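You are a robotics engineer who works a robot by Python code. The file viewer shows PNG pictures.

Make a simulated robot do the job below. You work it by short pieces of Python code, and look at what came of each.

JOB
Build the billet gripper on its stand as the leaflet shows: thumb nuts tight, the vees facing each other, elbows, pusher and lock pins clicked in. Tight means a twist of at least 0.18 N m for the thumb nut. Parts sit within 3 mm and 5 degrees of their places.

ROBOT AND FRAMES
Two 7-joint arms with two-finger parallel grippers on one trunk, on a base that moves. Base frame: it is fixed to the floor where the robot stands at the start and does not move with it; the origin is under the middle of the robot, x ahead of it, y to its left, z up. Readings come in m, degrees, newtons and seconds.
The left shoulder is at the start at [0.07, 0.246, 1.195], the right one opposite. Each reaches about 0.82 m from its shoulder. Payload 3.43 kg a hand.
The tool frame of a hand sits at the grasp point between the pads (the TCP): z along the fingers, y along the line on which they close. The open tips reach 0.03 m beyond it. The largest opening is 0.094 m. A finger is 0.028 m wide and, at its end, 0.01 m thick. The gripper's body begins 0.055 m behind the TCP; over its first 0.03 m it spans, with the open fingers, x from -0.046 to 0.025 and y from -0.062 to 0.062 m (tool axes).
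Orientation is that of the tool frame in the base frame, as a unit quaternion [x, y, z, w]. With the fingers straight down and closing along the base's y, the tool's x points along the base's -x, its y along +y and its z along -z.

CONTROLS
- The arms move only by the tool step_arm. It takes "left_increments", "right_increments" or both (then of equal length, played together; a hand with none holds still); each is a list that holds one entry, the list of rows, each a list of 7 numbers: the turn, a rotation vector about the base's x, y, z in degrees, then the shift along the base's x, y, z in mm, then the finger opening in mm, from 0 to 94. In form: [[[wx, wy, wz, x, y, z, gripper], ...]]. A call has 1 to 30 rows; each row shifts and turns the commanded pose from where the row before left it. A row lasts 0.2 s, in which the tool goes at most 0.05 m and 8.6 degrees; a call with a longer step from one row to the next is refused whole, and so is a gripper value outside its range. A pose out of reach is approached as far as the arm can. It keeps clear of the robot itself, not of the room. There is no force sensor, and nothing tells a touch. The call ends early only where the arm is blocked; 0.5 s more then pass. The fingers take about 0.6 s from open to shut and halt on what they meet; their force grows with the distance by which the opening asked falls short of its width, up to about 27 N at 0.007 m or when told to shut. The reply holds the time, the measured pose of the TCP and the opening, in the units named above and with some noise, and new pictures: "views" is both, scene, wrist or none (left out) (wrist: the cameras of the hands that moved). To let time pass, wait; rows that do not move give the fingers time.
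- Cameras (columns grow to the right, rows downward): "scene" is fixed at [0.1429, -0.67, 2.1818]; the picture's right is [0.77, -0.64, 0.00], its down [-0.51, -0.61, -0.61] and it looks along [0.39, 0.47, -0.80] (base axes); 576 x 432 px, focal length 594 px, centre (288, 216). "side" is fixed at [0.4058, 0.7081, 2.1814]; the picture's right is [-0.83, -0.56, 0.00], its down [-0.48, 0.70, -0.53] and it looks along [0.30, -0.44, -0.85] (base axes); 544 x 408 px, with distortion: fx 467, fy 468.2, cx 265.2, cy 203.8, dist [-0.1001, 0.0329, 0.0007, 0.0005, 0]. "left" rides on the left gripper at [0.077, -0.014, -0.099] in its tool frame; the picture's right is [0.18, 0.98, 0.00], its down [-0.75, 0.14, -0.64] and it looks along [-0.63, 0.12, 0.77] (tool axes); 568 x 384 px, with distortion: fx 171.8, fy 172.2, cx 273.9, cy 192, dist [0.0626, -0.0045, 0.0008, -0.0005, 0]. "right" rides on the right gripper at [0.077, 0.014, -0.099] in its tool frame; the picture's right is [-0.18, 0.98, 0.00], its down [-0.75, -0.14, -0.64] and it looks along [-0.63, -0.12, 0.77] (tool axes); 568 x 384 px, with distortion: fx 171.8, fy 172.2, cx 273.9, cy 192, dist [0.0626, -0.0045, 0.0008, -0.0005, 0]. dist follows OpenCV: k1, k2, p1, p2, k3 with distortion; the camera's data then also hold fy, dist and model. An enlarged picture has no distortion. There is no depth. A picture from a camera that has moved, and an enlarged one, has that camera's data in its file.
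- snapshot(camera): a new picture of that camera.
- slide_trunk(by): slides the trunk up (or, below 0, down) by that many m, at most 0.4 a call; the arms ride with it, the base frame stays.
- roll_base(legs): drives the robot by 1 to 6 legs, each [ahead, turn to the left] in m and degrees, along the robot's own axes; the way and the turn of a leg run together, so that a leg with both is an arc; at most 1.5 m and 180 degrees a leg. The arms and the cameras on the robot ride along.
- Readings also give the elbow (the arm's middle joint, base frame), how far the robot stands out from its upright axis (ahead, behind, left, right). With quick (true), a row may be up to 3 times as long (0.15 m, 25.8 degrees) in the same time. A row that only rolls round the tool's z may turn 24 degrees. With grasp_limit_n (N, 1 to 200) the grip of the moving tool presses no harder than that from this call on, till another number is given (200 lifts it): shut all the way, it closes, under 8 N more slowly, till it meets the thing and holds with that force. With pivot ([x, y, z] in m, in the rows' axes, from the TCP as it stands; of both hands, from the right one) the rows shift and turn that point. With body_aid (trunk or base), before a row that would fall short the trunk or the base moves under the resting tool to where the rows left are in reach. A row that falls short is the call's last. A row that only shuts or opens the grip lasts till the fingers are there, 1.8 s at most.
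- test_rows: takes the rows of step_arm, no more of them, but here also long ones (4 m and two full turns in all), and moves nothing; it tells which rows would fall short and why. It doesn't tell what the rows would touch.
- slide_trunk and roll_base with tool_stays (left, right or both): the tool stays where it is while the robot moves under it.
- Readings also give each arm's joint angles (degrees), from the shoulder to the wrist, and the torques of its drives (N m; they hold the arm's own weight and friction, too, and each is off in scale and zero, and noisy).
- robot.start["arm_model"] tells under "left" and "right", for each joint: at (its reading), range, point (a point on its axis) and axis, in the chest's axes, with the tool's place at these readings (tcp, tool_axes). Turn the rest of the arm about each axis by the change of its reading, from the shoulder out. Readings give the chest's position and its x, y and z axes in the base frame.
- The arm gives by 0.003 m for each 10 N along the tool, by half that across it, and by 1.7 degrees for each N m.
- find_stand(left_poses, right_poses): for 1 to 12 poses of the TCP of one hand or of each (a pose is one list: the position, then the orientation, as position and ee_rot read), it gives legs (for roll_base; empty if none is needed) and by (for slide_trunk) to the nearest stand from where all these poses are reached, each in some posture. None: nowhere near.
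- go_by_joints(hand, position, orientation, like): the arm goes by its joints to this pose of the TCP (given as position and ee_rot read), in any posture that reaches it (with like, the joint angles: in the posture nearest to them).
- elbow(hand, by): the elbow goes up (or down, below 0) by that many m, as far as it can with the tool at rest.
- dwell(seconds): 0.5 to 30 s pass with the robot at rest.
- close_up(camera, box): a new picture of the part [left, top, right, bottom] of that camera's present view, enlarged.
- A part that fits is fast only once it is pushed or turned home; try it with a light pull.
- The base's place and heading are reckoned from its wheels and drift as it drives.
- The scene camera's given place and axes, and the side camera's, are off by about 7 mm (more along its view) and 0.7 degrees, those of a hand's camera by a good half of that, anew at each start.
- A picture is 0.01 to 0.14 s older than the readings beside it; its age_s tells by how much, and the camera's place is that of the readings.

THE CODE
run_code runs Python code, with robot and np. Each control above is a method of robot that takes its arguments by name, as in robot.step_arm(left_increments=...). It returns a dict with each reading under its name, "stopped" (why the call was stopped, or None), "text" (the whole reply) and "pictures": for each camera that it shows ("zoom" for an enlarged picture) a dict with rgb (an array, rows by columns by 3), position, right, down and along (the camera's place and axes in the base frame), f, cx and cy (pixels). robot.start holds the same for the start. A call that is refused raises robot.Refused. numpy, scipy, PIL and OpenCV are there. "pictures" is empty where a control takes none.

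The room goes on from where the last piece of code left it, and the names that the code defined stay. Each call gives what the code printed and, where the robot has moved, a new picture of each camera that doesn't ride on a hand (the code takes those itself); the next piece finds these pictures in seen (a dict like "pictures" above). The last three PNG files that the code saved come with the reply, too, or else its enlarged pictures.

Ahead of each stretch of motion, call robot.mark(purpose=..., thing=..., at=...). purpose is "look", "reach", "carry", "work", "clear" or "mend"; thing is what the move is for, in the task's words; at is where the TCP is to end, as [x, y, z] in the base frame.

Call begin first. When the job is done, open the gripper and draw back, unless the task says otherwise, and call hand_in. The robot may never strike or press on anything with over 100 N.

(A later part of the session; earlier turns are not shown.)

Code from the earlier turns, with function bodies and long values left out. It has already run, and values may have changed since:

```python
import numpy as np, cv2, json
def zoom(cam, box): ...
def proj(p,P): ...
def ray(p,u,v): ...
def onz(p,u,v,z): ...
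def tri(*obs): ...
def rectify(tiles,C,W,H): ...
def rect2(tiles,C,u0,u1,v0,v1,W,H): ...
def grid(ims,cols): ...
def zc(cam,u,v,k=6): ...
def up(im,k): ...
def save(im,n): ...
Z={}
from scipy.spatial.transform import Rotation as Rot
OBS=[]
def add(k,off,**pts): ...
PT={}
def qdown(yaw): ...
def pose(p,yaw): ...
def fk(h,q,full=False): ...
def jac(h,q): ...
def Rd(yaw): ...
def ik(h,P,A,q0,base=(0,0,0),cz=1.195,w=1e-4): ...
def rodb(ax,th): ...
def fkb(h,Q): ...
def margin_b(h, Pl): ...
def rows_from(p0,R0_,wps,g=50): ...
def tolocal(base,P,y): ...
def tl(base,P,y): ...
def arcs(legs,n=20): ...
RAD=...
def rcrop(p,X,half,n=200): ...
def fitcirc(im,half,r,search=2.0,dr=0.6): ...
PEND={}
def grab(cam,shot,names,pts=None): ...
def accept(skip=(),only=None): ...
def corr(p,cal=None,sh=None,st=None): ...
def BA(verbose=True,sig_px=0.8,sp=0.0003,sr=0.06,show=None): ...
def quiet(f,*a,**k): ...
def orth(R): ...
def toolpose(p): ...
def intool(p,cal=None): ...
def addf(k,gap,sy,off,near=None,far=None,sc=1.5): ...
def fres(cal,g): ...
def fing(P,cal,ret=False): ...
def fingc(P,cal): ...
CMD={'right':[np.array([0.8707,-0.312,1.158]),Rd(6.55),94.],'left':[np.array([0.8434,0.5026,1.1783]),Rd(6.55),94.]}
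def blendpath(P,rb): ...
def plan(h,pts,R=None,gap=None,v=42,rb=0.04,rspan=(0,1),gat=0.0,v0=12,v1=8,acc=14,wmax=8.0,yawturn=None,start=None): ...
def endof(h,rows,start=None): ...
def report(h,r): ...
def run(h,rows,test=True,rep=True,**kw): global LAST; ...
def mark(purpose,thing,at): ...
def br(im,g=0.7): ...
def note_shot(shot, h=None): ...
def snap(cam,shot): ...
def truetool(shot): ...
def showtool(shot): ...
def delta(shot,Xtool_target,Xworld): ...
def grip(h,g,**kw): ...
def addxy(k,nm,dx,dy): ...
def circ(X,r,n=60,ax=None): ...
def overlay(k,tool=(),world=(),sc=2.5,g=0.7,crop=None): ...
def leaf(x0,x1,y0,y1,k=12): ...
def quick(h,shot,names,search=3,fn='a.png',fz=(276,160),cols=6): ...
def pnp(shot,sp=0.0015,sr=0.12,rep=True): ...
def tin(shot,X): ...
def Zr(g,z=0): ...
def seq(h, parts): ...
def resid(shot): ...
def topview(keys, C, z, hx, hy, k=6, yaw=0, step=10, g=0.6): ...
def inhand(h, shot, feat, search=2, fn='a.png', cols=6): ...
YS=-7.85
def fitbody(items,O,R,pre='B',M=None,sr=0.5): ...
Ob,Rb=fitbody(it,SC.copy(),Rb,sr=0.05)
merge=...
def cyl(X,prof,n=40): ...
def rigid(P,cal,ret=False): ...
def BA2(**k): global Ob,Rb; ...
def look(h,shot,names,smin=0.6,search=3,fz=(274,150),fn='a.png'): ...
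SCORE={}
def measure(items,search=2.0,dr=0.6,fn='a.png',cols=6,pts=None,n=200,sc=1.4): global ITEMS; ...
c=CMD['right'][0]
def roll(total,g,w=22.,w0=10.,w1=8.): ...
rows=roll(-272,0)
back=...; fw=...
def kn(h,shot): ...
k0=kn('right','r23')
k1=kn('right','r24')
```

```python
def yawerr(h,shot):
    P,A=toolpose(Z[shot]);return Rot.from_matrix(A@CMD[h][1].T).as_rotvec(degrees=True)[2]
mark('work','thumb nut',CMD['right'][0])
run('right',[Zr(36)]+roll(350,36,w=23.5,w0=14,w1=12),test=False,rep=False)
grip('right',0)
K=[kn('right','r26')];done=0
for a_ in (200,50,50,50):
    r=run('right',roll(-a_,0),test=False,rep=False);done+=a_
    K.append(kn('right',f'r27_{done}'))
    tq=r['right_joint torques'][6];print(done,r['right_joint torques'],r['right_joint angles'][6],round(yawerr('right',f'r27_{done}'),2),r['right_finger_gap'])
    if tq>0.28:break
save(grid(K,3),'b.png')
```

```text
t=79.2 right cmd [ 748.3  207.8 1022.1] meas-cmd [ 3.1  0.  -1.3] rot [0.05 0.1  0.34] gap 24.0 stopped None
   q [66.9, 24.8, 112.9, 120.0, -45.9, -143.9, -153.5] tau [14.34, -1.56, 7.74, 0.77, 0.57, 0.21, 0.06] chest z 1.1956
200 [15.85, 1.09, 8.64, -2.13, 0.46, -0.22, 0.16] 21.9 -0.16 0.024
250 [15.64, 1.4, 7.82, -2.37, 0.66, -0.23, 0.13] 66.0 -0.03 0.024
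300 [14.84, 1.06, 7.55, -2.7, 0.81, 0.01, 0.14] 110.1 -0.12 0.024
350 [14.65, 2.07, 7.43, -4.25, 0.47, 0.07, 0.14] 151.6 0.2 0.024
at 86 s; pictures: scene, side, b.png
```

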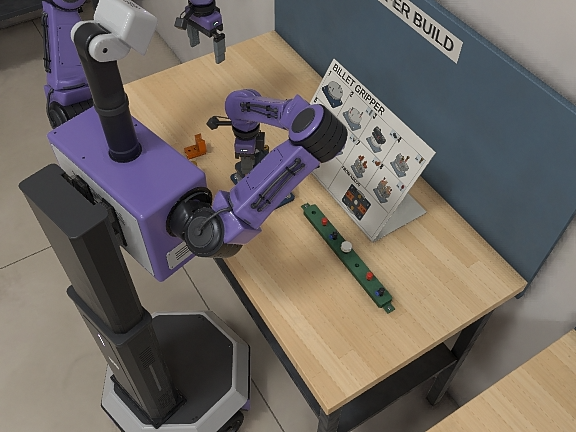

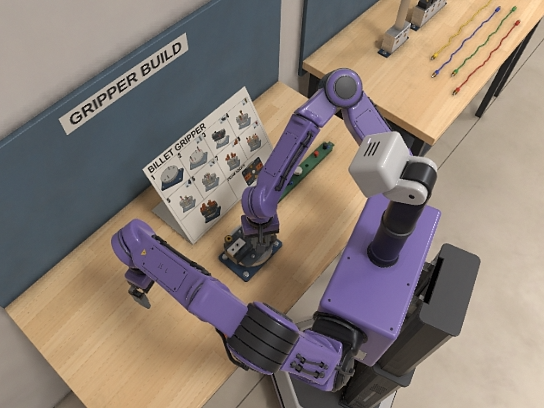

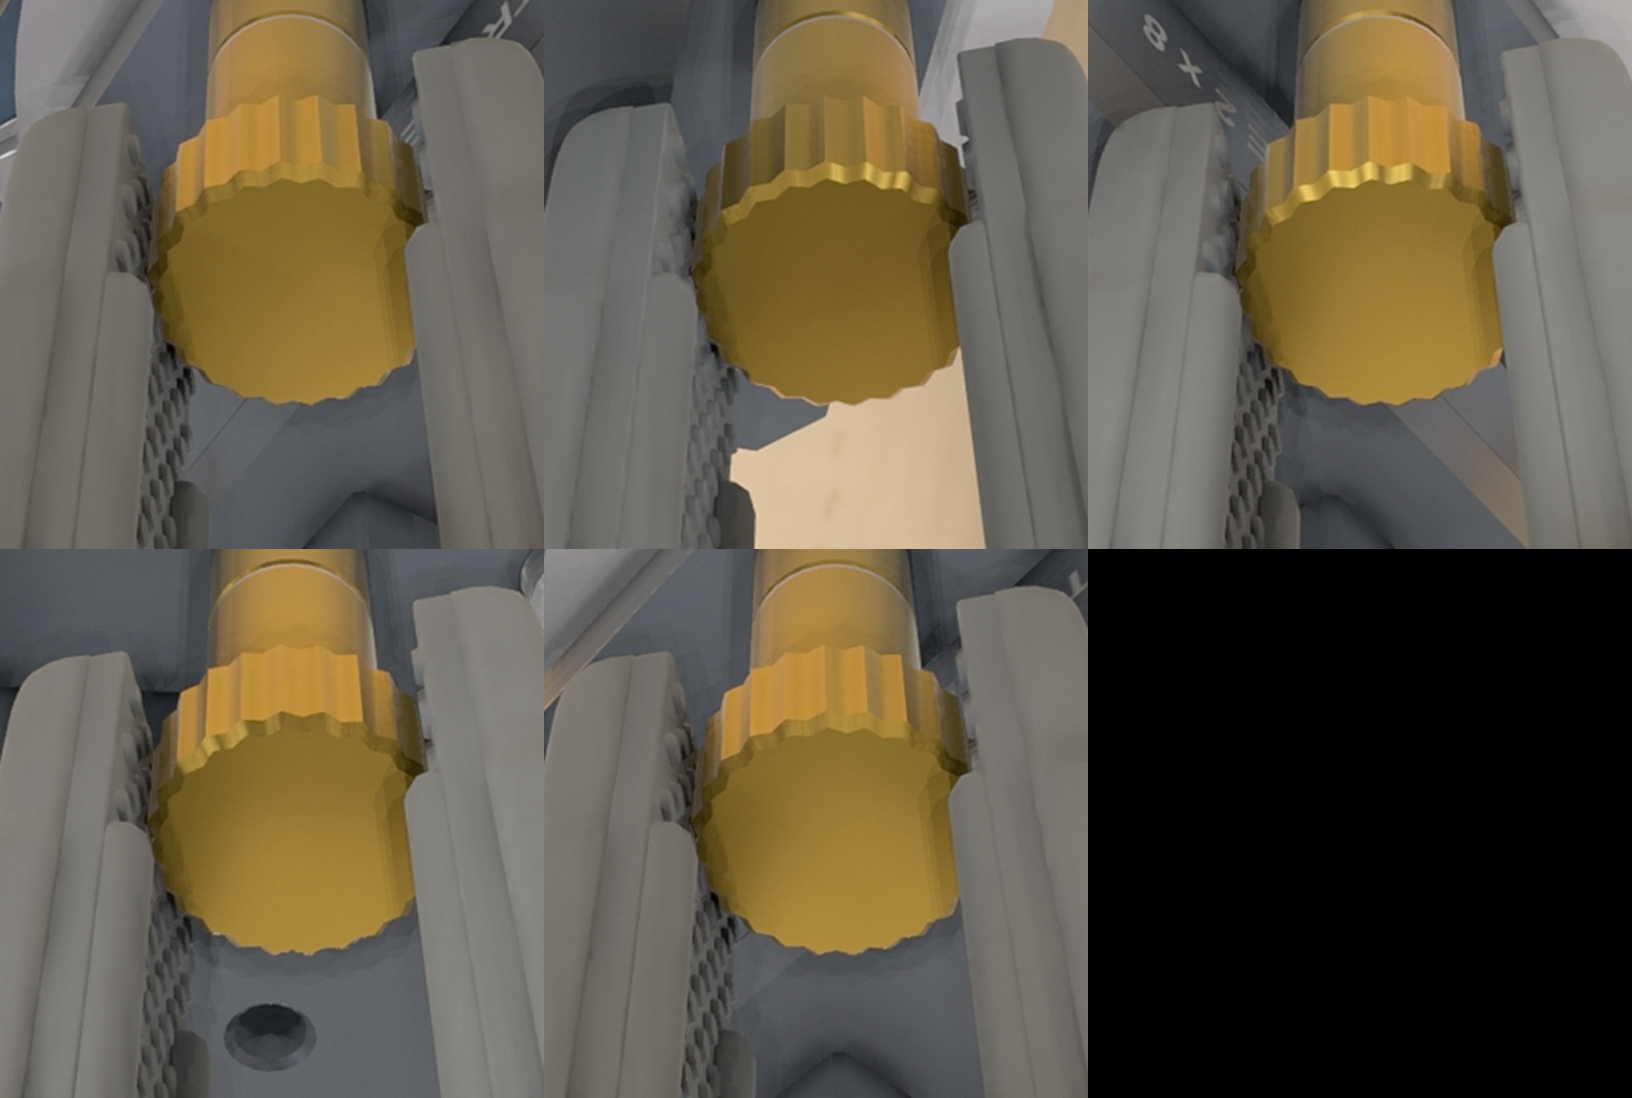

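```python
look('right','r28',['BhL','BportF','boltLN'])
def nutz(h,shot,stud,z0=.0155):
    F=inhand(h,shot,{'nut2':[0,0,z0]},fn=None)['nut2'];P,A=truetool(shot)
    o=corr(Z[shot])['position'];X=P+A@F;d=X-o
    t=((PT[stud]-o)[:2]@d[:2])/(d[:2]@d[:2]);Y=o+t*d
    return Y[2]*1e3,(Y-PT[stud])[:2]*1e3
print(nutz('right','r28','studA'))
# the same measure on the earlier shots
for s,k in(('r21','r21_f'),('r22','r22_f'),('r25','r25_nut2'),('r28','r28_nut2')):
    P,A=truetool(s);X=PT['studA'].copy();X[2]=1.0055;quiet(measure,[(k,'nut2')],search=2,dr=0,pts={'nut2':X},fn=None)
    o=corr(Z[s])['position'];d=PEND[(k,'nut2')][1]-o;t=((X-o)[:2]@d[:2])/(d[:2]@d[:2]);print(s,(o+t*d)*1e3,SCORE[(k,'nut2')])
X=PT['studA'].copy();X[2]=Ob[2]+.012
save(overlay('r28_f',world=[circ(X,.0085)],sc=4,crop=(800,400,1700,1100)),'b.png')
```

```text
used ['BhL', 'BportF', 'boltLN']
res [ 0.1 -0.1 -0.2  0.  -0.   0.1] sd [0.5  0.36 0.42]
r28 true [ 750.54  208.29 1019.95] true-cmd [ 2.24  0.53 -2.18] true-read [-1.36  0.19 -1.65] rot-cmd [0.01 0.12 0.19]
(np.float64(1004.7033344380574), array([0.1729, 0.1301]))
r21 [ 749.7318  208.5473 1007.5658] 0.3107083840120871
r22 [ 749.876   207.6503 1004.9191] 0.2460447540857895
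r25 [ 750.3864  208.6175 1005.3964] 0.47300365217552415
r28 [ 749.9667  208.3026 1004.1665] 0.4496667474053345
at 86 s; pictures: a.png, b.png
```

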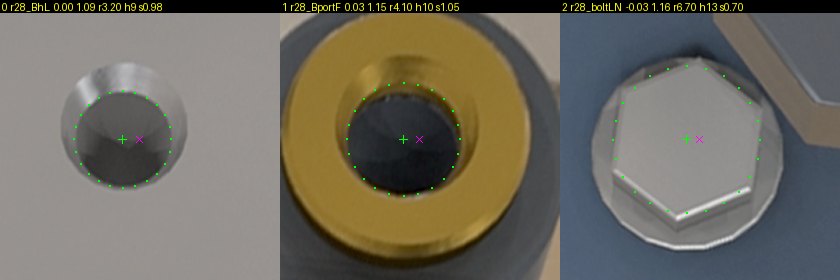

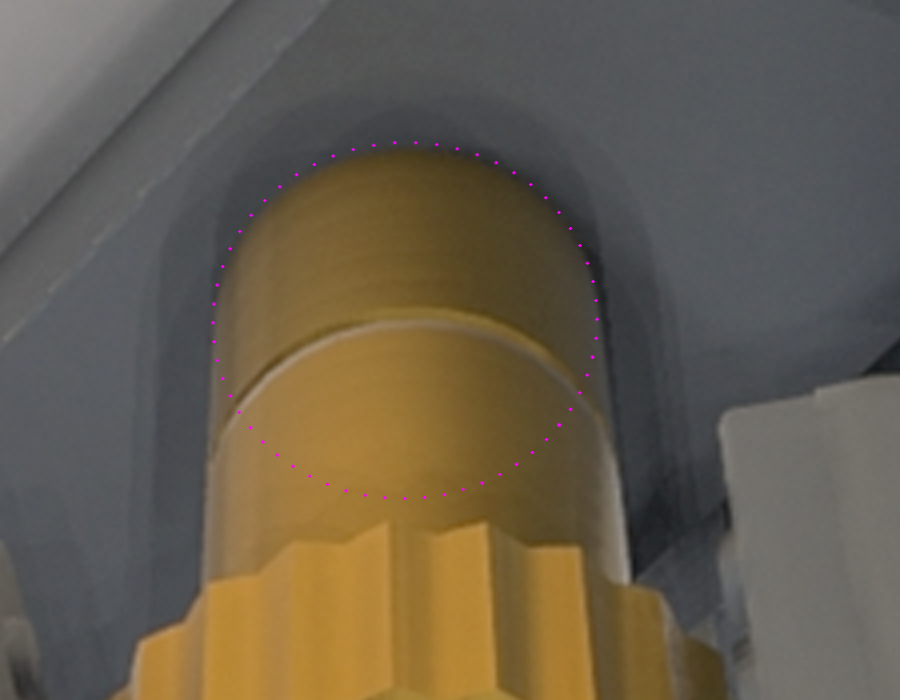

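```python
mark('work','thumb nut',CMD['right'][0])
run('right',[Zr(36)]+roll(300,36,w=23.5,w0=14,w1=12),test=False,rep=False)
grip('right',0)
K=[kn('right','r29')];done=0
for a_ in (90,35,35,35,35,35,35):
    r=run('right',roll(-a_,0),test=False,rep=False);done+=a_
    K.append(kn('right',f'r30_{done}'))
    tq=r['right_joint torques'][6];print(done,r['right_joint torques'],r['right_joint angles'][6],round(yawerr('right',f'r30_{done}'),2),r['right_finger_gap'])
    if tq>0.24:break
save(grid(K,4),'b.png')
```

```text
t=90.6 right cmd [ 748.3  207.8 1022.1] meas-cmd [ 3.1  0.1 -0.2] rot [0.09 0.07 0.06] gap 24.3 stopped None
   q [75.8, 27.7, 105.2, 120.1, -49.7, -130.1, -111.6] tau [14.91, 0.03, 8.84, 0.05, 0.18, 0.12, 0.01] chest z 1.1958
90 [15.8, 1.61, 7.99, -1.93, 0.06, -0.5, 0.17] -32.2 0.08 0.0243
125 [15.63, 2.82, 7.39, -2.31, 0.18, -0.85, 0.11] -0.6 -0.07 0.0243
160 [15.37, 1.59, 6.97, -2.34, 0.5, -0.61, 0.15] 30.6 -0.04 0.0243
195 [15.56, 1.15, 7.75, -2.32, 0.61, -0.29, 0.15] 61.9 -0.1 0.0243
230 [15.36, 1.06, 8.01, -3.09, 0.79, -0.16, 0.15] 93.0 -0.05 0.0243
265 [14.21, 1.11, 6.69, -3.04, 0.57, -0.08, 0.14] 123.0 0.01 0.0242
300 [13.08, 2.32, 7.33, -4.14, 0.42, -0.05, 0.14] 151.9 0.24 0.0242
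at 100 s; pictures: scene, side
```

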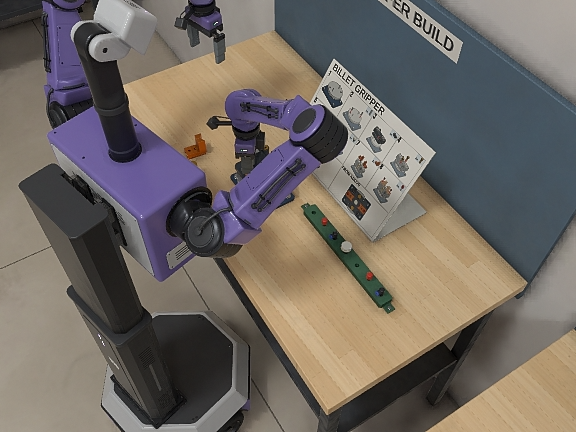

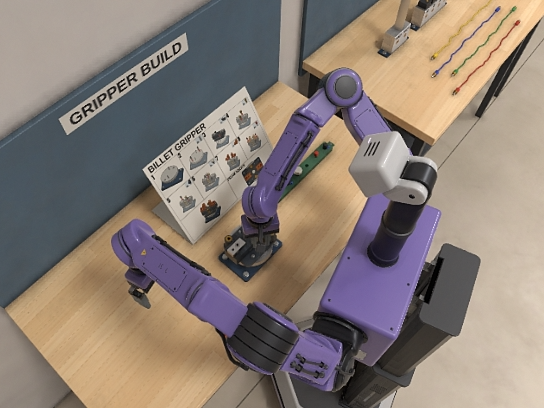

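```python
save(cv2.resize(grid(K,4),None,fx=0.78,fy=0.78),'c.png')
look('right','r31',['BhL','BportF','boltLN'],fn=None)
print(nutz('right','r31','studA',.0165))
X=PT['studA'].copy();X[2]=Ob[2]+.012
save(grid([overlay(k,world=[circ(X,.0085)],sc=4,crop=(800,400,1600,1100)) for k in('r28_f','r31_f')],2),'b.png')
```

```text
used ['BhL', 'BportF', 'boltLN']
res [ 0.  -0.   0.1 -0.2 -0.1  0.1] sd [0.51 0.36 0.42]
r31 true [ 750.75  207.9  1020.87] true-cmd [ 2.45  0.14 -1.26] true-read [-1.05 -0.2   0.17] rot-cmd [-0.01 -0.13  0.25]
(np.float64(1003.3502208930897), array([-0.511 , -0.3811]))
at 100 s; pictures: c.png, b.png
```

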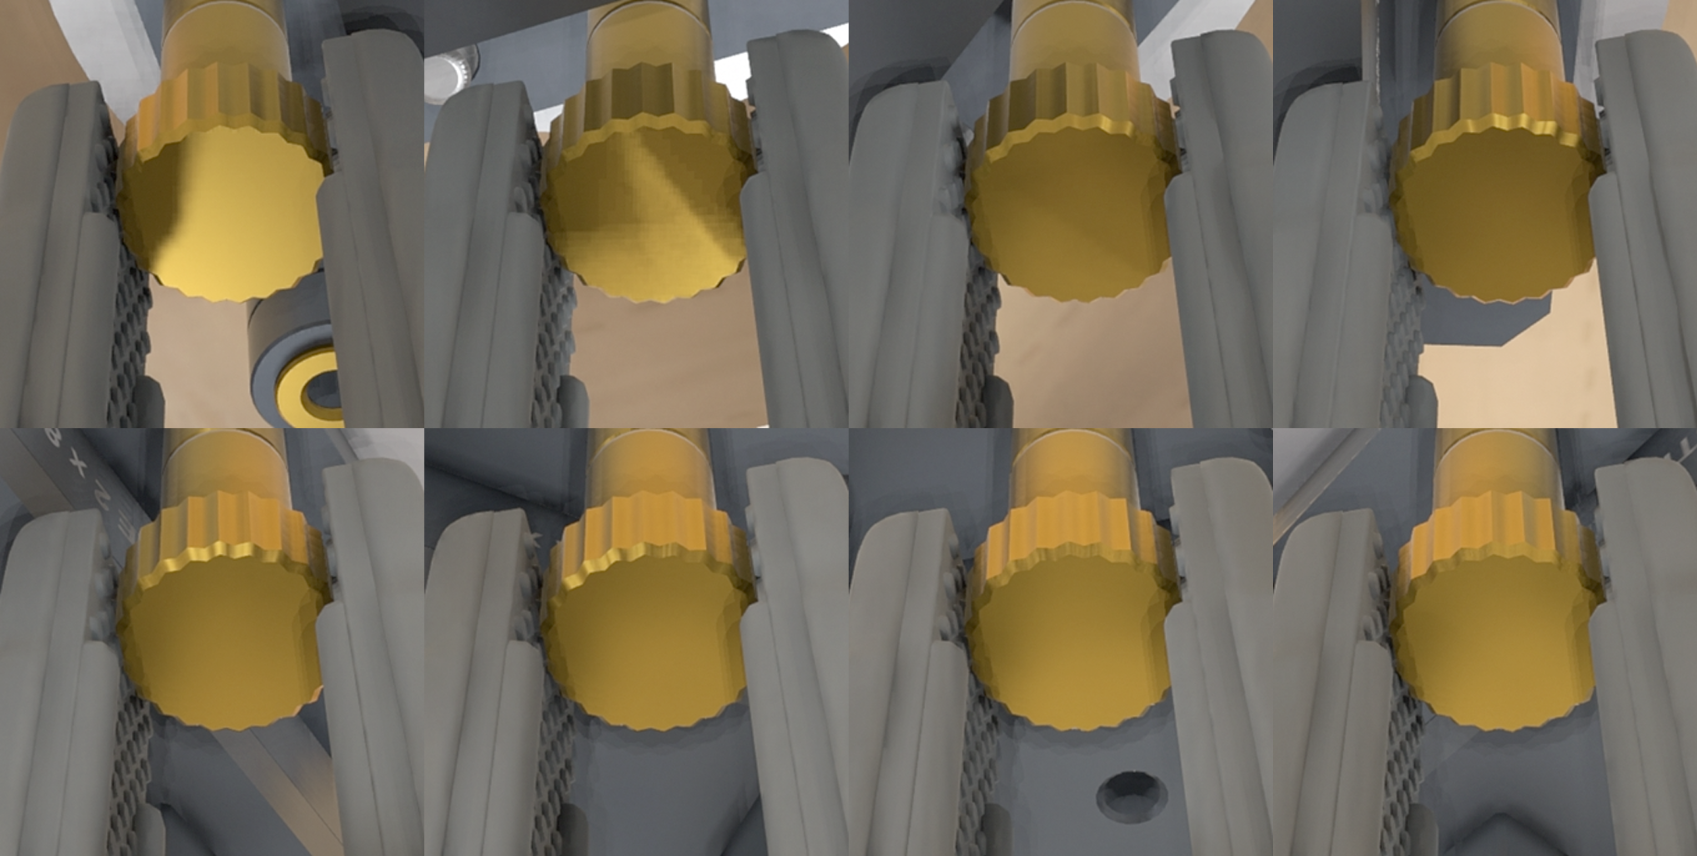

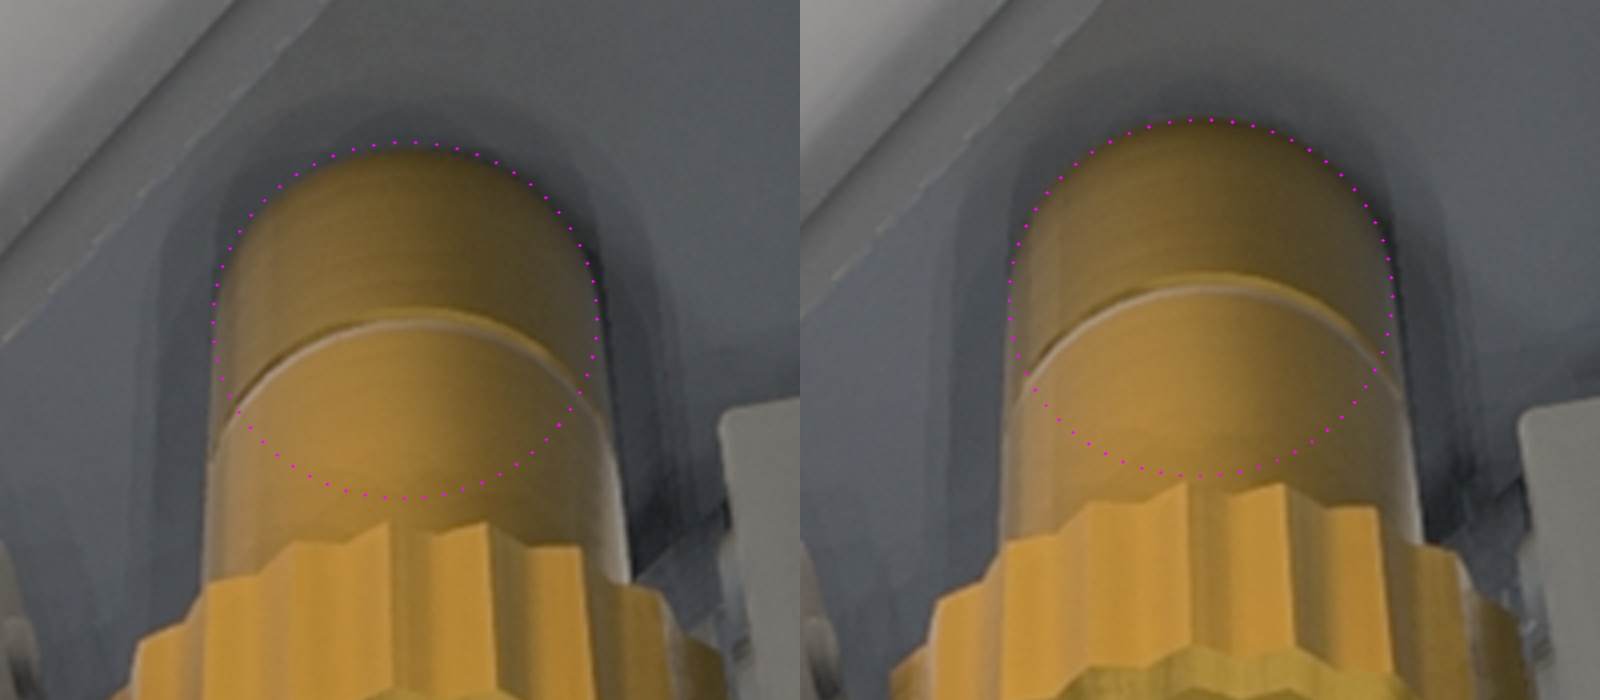

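```python
mark('work','thumb nut',CMD['right'][0])
run('right',[Zr(36)]+roll(300,36,w=23.5,w0=14,w1=12),test=False,rep=False)
grip('right',0)
K=[kn('right','r32')];done=0
for a_ in (75,75,75,75):
    r=run('right',roll(-a_,0),test=False,rep=False);done+=a_
    K.append(kn('right',f'r33_{done}'))
    tq=r['right_joint torques'][6];print(done,r['right_joint torques'],r['right_joint angles'][6],round(yawerr('right',f'r33_{done}'),2),r['right_finger_gap'])
    if tq>0.24:break
save(grid(K,3),'b.png')
```

```text
t=104.7 right cmd [ 748.3  207.8 1022.1] meas-cmd [ 1.9 -1.1 -1.3] rot [-0.09 -0.07  0.31] gap 24.1 stopped None
   q [75.5, 27.5, 105.6, 119.9, -49.4, -130.9, -111.5] tau [15.03, -0.32, 9.02, -0.43, 0.01, 0.08, 0.01] chest z 1.1946
75 [15.46, 0.99, 7.67, -2.35, -0.26, -0.4, 0.12] -45.6 0.13 0.024
150 [15.41, 1.79, 7.15, -2.68, 0.45, -0.69, 0.14] 21.6 -0.14 0.024
225 [14.83, 2.35, 7.01, -3.02, 0.5, -0.11, 0.49] 87.8 0.59 0.0241
at 110 s; pictures: scene, side, b.png
```

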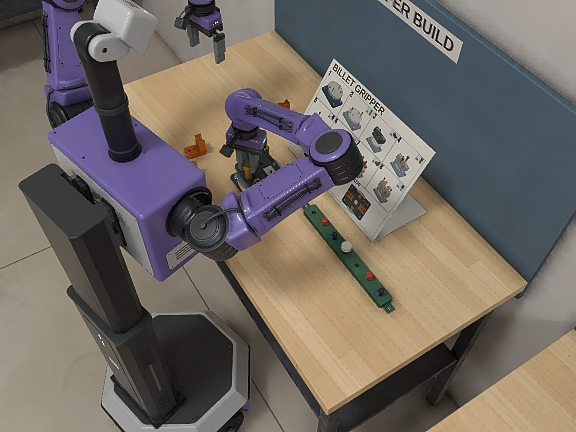

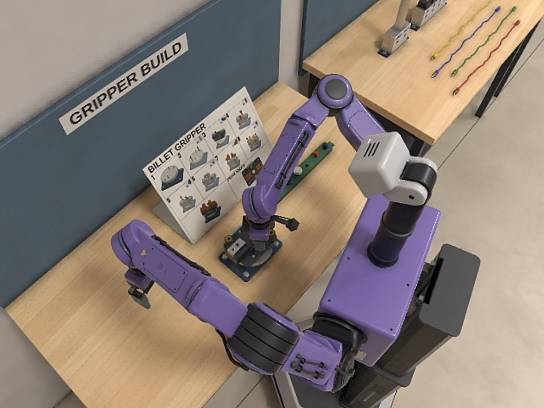

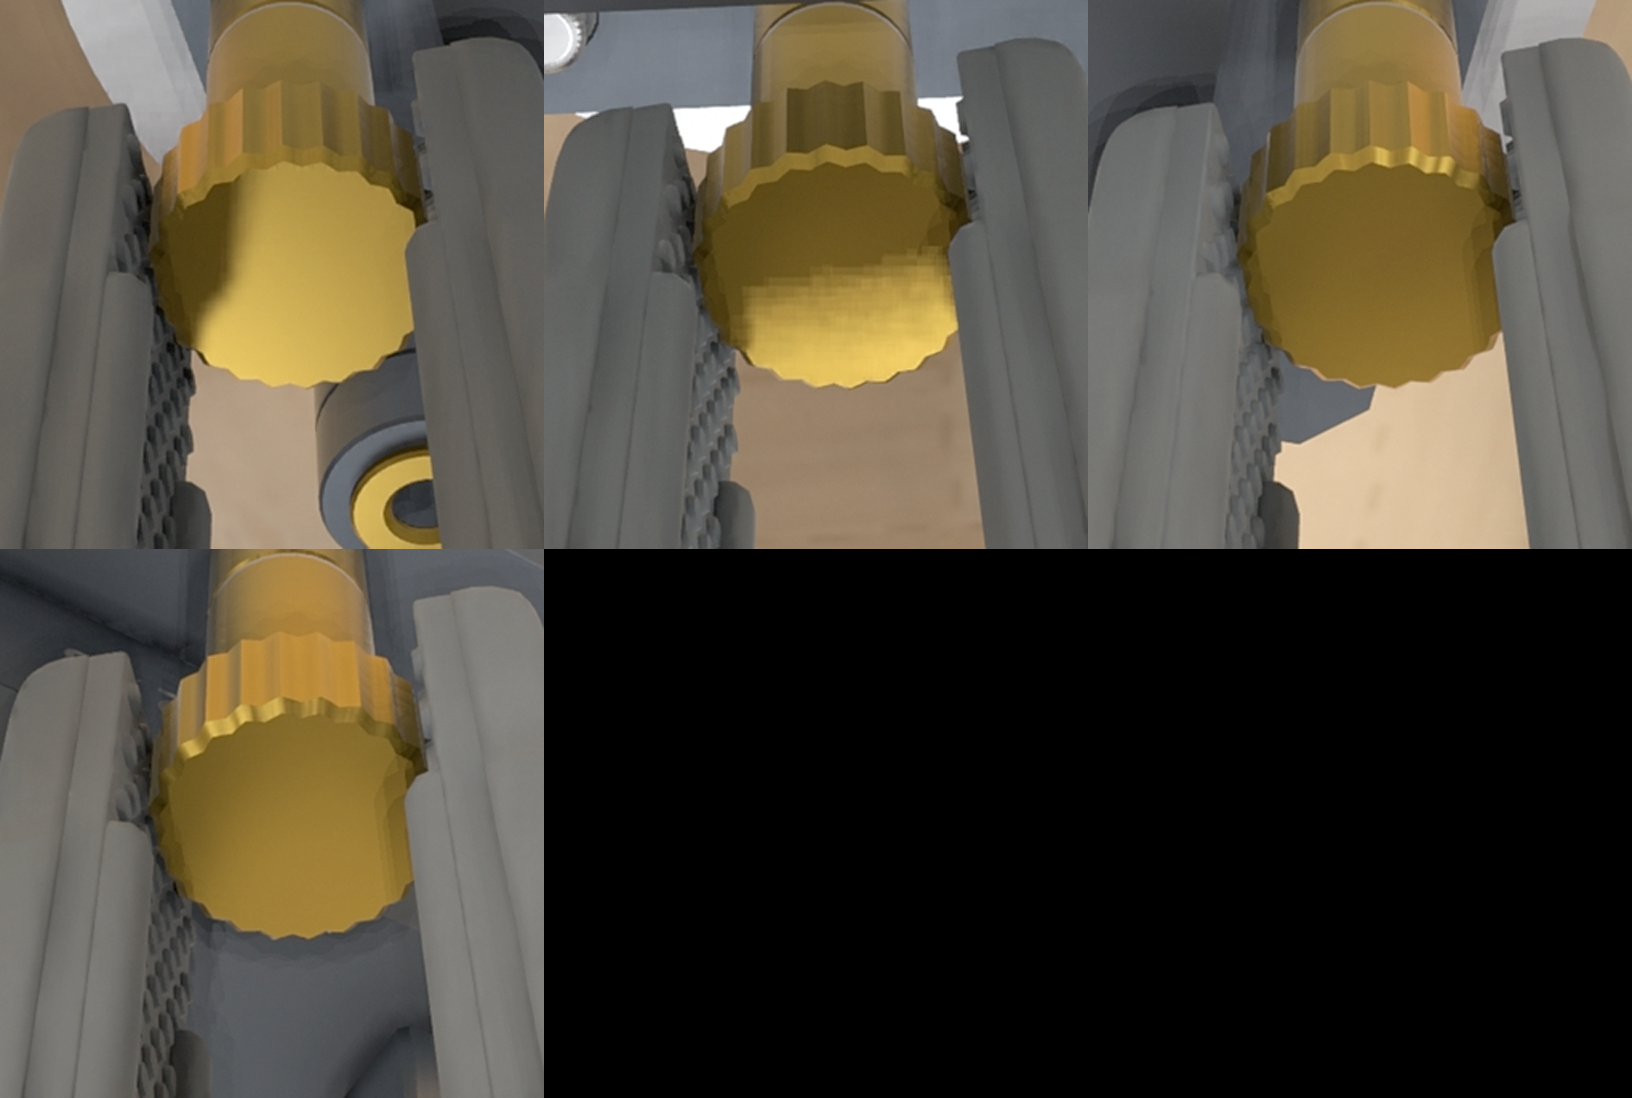

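```python
print({n:np.round(PT[n]*1e3,1) for n in('elb1','elb2','push','red1','red2')})
def wcyl(X,prof,n=40): return [circ(np.asarray(X)-[0,0,z*1e-3],r*1e-3,n) for r,z in prof]
Us=Rot.from_euler('z',YS,degrees=True).as_matrix()
def ring(X,u,z,r,n=30):
    t=np.linspace(0,2*np.pi,n);return np.asarray(X)+np.stack([u+0*t,r*np.cos(t),-z+r*np.sin(t)],1)*1e-3@Us.T
def elb(X): return wcyl(X,[(7,0),(7,22)])+[ring(X,-17,9.5,6.5)]
save(grid([overlay('r8_elb2',world=elb(PT['elb2']),sc=1.5),overlay('r2_elb1',world=elb(PT['elb1']),sc=1.5),overlay('r1_elb2',world=elb(PT['elb2']),sc=3,crop=(426,290,1278,864)),overlay('r16_elb2',world=elb(PT['elb2']),sc=1.5)],2),'a.png')
save(grid([leaf(75,110,118,143,18),leaf(180,215,118,143,18),leaf(380,415,120,145,18),leaf(280,315,120,145,18)],2),'b.png')
```

```text
{'elb1': array([824.8, -64. , 917.6]), 'elb2': array([ 797.8, -262.4,  917.6]), 'push': array([ 817.9, -113.7,  922.4]), 'red1': array([831.5, -14.4, 918.8]), 'red2': array([ 804.5, -212.7,  918.8])}
at 110 s; pictures: a.png, b.png
```

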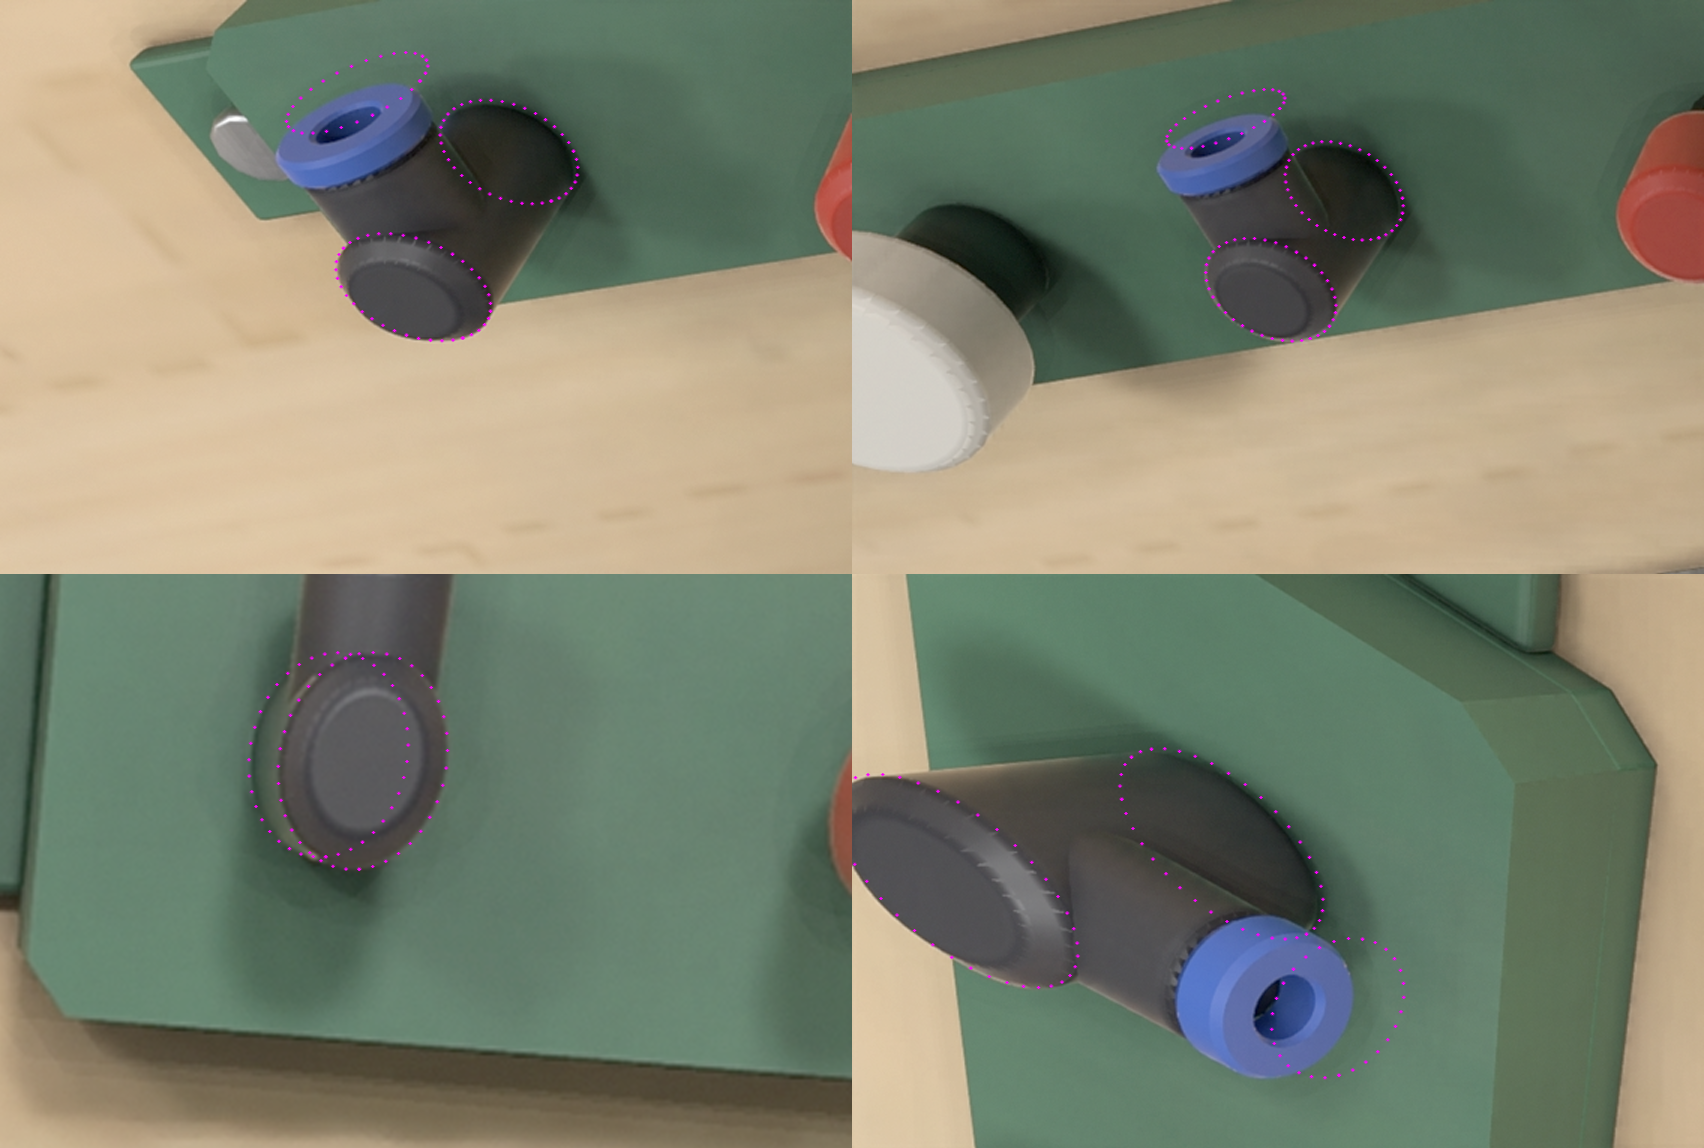

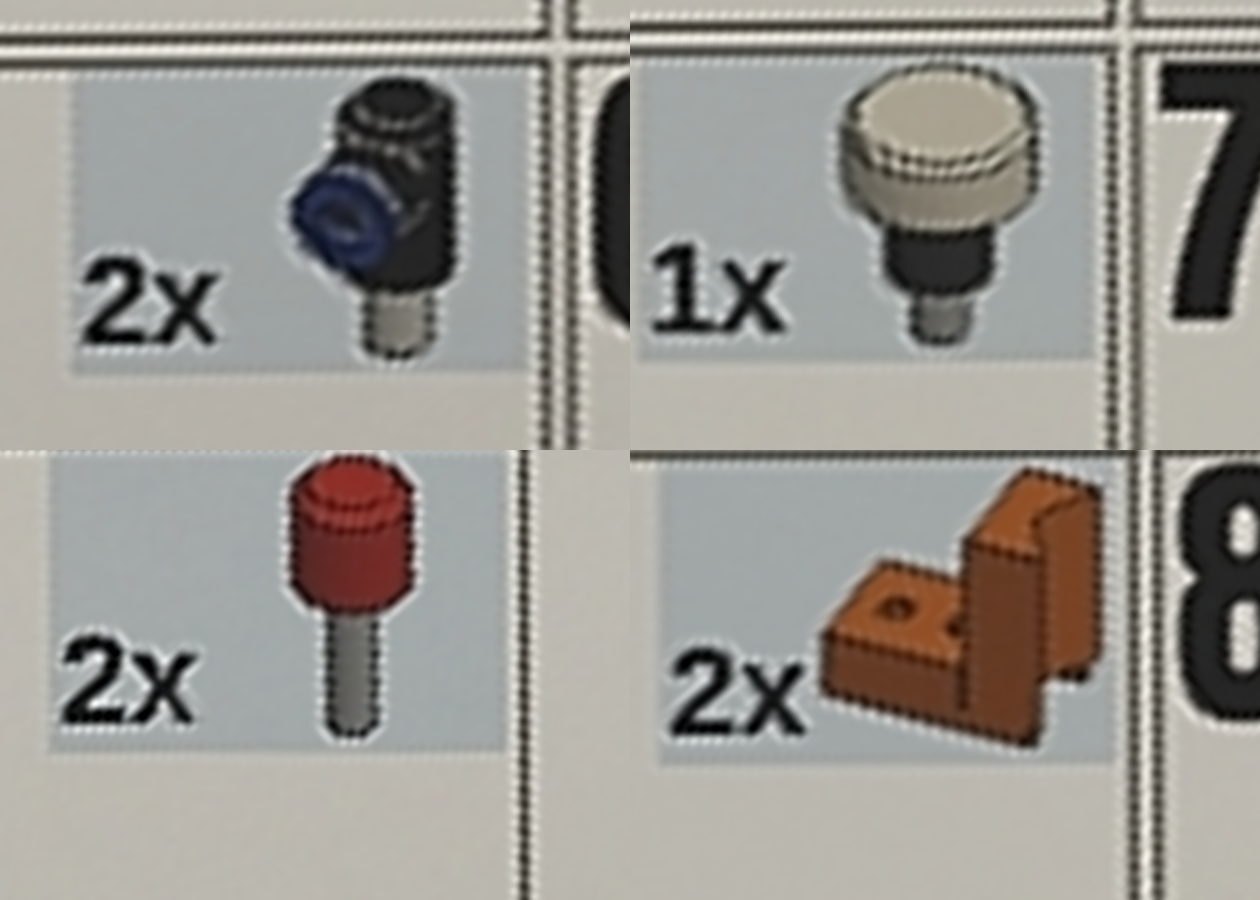

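```python
OBS[:]=[o for o in OBS if Z[o[0]]['shot'] not in('r20','r21','r25','r28','r31')]
c=CMD['right'][0];E=PT['elb2'];tgt=E+[0,0,0.0135+0.024]-np.array([.0005,0,-.001])
st=[c,CMD['right'][1],38]
rows=plan('right',[[c[0],c[1],1.068],[0.775,-0.02,1.05],[tgt[0],tgt[1],1.0],tgt],Rd(YS),30,v=44,v0=7,v1=5,acc=10,rb=[0.025,0.1,0.03],rspan=(0.08,0.85),gat=0.2,start=st)
print(robot.test_rows(right_increments=[rows])['text'])
mark('clear','thumb nut',c+[0,0,.045])
run('right',[Zr(38)],test=False,rep=False)
mark('reach','elbow',E+[0,0,0.0135])
run('right',rows)
look('right','r34',['elb2','red2','push','scr2','elb1'],fz=(276,165))
print(tin('r34',PT['elb2']))
for cam,sh,uv in(('side','d',(250,242)),('scene','s',(260,172))):
    z=zc(cam,*uv);z['cam']=cam;z['shot']=sh;Z[sh+'_asm1']=z
save(grid([up(br(Z[k]['rgb']),1.5) for k in('d_asm1','s_asm1')],2),'c.png')
```

```text
every row is in reach
t=114.5 right cmd [ 797.3 -262.4  956.1] meas-cmd [ 1.6 -0.9 -1. ] rot [-0.11  0.01  0.28] gap 30.2 stopped None
   q [131.6, 110.4, 48.5, 114.9, -64.6, -115.5, 61.6] tau [6.25, -8.33, 8.81, 0.34, -0.04, 0.01, 0.04] chest z 1.1959
used ['elb2', 'red2', 'push', 'scr2', 'elb1']
res [-0.4  0.6  0.5  0.2  0.3 -0.1  0.1 -0.6 -0.5 -0.1] sd [0.33 0.32 0.29]
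r34 true [ 797.51 -262.67  955.78] true-cmd [ 0.23 -0.3  -0.35] true-read [-1.39  0.63  0.68] rot-cmd [-0.19 -0.03  0.29]
[-0.19   0.461 38.147]
at 114 s; pictures: scene, side, a.png, c.png
```

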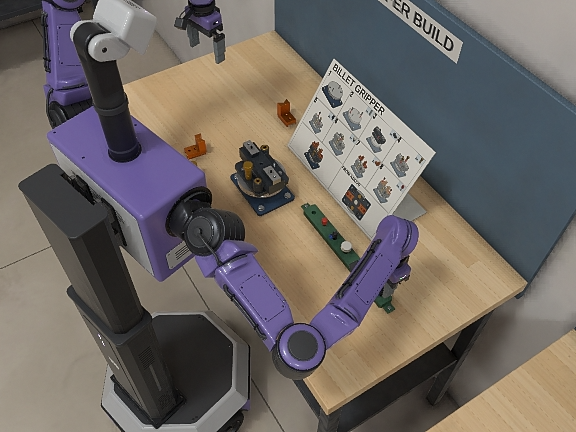

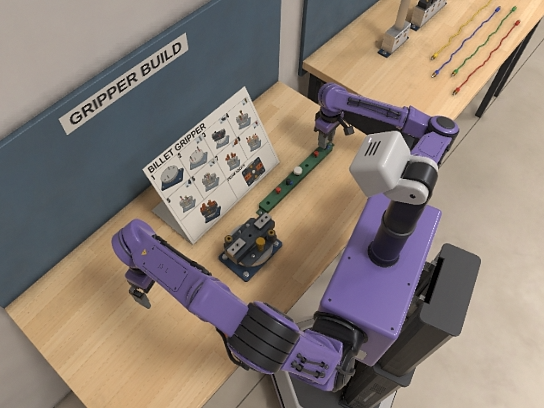

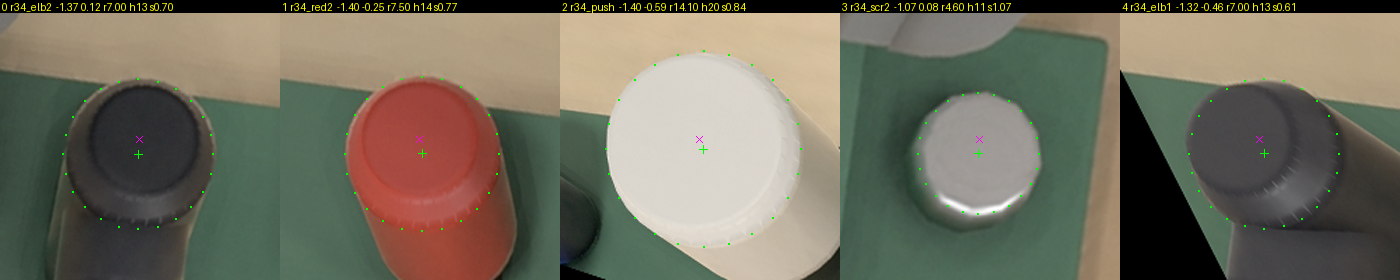

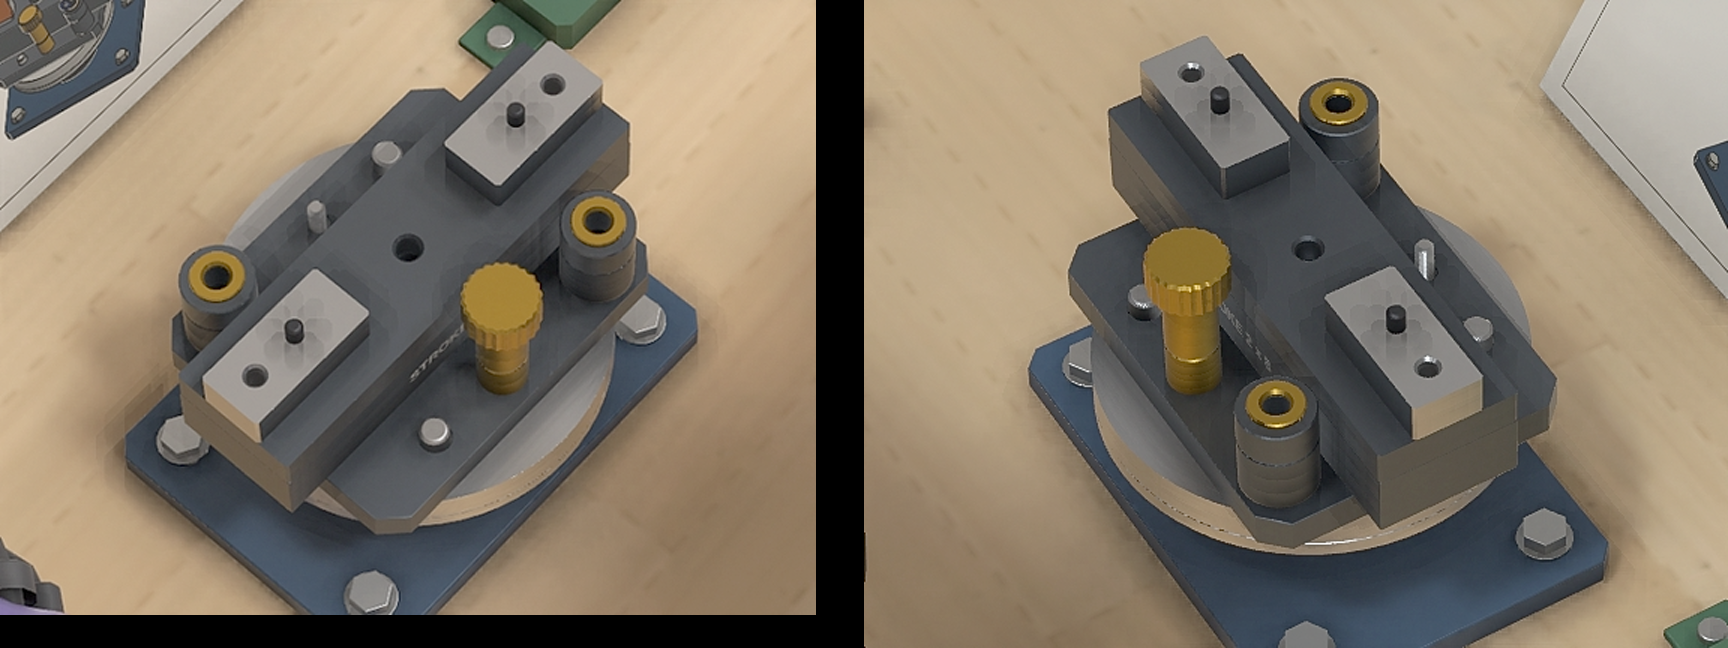

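```python
PT['nutA']=np.array([*PT['studA'][:2],1.0035]);RAD['nutA']=12
it=[(k,n) for k in('d_asm1','s_asm1') for n in('Bc','BhL','BhR','BportF','BportN','nutA')]
quiet(measure,it,search=2.5,dr=0);accept();BA2(show=('B','nut'))
c=CMD['left'][0];N1=PT['nut1'];B_=PT['studB'];tgt=N1+[0,0,0.0165+0.018]
for yaw,ya in ((60,110),(90,120),(90,140),(110,140),(130,150)):
    rows=plan('left',[[tgt[0]+.01,tgt[1]+.005,1.03],tgt],Rd(yaw),44,v=40,v0=8,v1=4,acc=10,rb=[0.05],rspan=(0,0.9))
    e=endof('left',rows);e[0]=e[0]-[0,0,.018]
    r2=plan('left',[[e[0][0]+.01,e[0][1],1.09],[B_[0],B_[1]+.02,1.095],[B_[0],B_[1],1.039]],None,0,yawturn=ya-yaw,v=40,rb=[0.06,0.03],start=e)
    T=merge(rows,2)+[[0,0,0,0,0,-18,44]]+merge(r2,2)+[[0,0,0,0,0,-16,0]]+[[0,0,-58,0,0,0,0]]*6
    print(yaw,ya,len(rows),len(r2),robot.test_rows(left_increments=[[[float(x) for x in r] for r in T]])['text'])
```

```text
rms 0.33 191
scene [-2.89  7.47 -1.41] [ 0.08  0.49 -0.44] sd [2.66 2.72 1.88]
side [-1.36  0.08  5.57] [-0.27  0.46  0.28] sd [2.33 2.6  1.94]
left [-0.54 -0.91 -7.42] [ 0.12 -0.19  0.07] sd [0.49 0.61 0.69]
right [-2.98 -2.54 -4.99] [-0.25 -0.01  0.24] sd [0.21 0.36 0.65]
Bc [790.4 202.5 983.6] [0.5 0.4 0.7]
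BhL [800.  271.8 997.7] [0.5 0.4 0.7]
BhR [780.6 133.1 997.7] [0.5 0.4 0.7]
BportF [835.5 244.7 983.7] [0.5 0.4 0.7]
BportN [745.1 160.3 983.6] [0.5 0.4 0.7]
nut1 [668.1 363.7 932.4] [0.6 0.6 0.8]
nut2 [ 608.5 -293.4  932.3] [0.6 0.5 0.8]
nutA [ 750.   208.2 1004. ] [0.6 0.5 0.9]
l0 [ 0.12  0.02 -0.01] [-0.02 -0.01 -0.01]
l1 [-0.59  0.13 -0.19] [ 0.02  0.04 -0.02]
r0 [-0.11 -0.08 -0.07] [0.   0.02 0.01]
r1 [ 0.45  0.09 -0.16] [-0.02 -0.03  0.04]
r10 [ 0.95 -0.1   0.48] [ 0.   -0.02 -0.11]
r11 [ 0.07 -0.38 -0.46] [ 0.    0.   -0.03]
r14 [0.59 0.63 0.61] [ 0.01 -0.03 -0.02]
r16 [ 0.36  0.22 -1.  ] [-0.06  0.02  0.01]
r17 [0.17 0.3  0.12] [ 0.01 -0.   -0.  ]
r19 [-1.08  1.1  -0.02] [-0.08  0.05  0.09]
r2 [-0.35 -0.75  0.61] [-0.07 -0.   -0.  ]
r22 [-0.69  0.1  -0.57] [-0.02  0.05  0.02]
r34 [0.84 0.16 0.5 ] [-0.02 -0.01 -0.02]
r4 [ 0.04 -0.05 -0.78] [0.06 0.02 0.02]
r5 [1.19 0.13 0.92] [-0.04 -0.02  0.01]
r6 [-1.52 -0.55  1.01] [0.05 0.05 0.01]
r7 [ 0.22 -0.63  0.01] [ 0.04  0.01 -0.1 ]
r8 [ 0.26 -0.27  0.23] [ 0.01 -0.01 -0.04]
r9 [-1.08  0.03 -1.25] [-0.   -0.06 -0.07]
st 0 [ 0.38 -4.72 -0.06] [-0.    0.01 -0.21]
body [790.326  202.4791 939.2567] [ 0.      0.     -7.9937]
60 110 12 12 every row is in reach
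90 120 16 12 left hand would fall short: row 15, 16, 17 (row 15: the arm would meet the robot's body; short by 0.02 m and 2.0 degrees; another posture of the arm reaches the last pose; with body_aid the robot looks for a place from which the rows are in reach)
90 140 16 12 left hand would fall short: row 14, 15, 16, 17 (row 14: the arm would meet the robot's body; short by 0.039 m and 6.0 degrees; another posture of the arm reaches the last pose; with body_aid the robot looks for a place from which the rows are in reach)
110 140 19 12 left hand would fall short: row 13, 14, 16, 17, 18, 19 (row 13: joint 1, 7 at its end (1 is at the shoulder); short by 0.021 m and 2.0 degrees; another posture of the arm reaches the last pose; with body_aid the robot looks for a place from which the rows are in reach)
130 150 21 12 left hand would fall short: row 14, 15, 16, 17, 18, 19, 20 (row 14: joint 1, 4, 7 at its end (1 is at the shoulder); short by 0.055 m and 3.0 degrees; another posture of the arm reaches the last pose; with body_aid the robot looks for a place from which the rows are in reach)
at 114 s; pictures: scene, side, a.png
```

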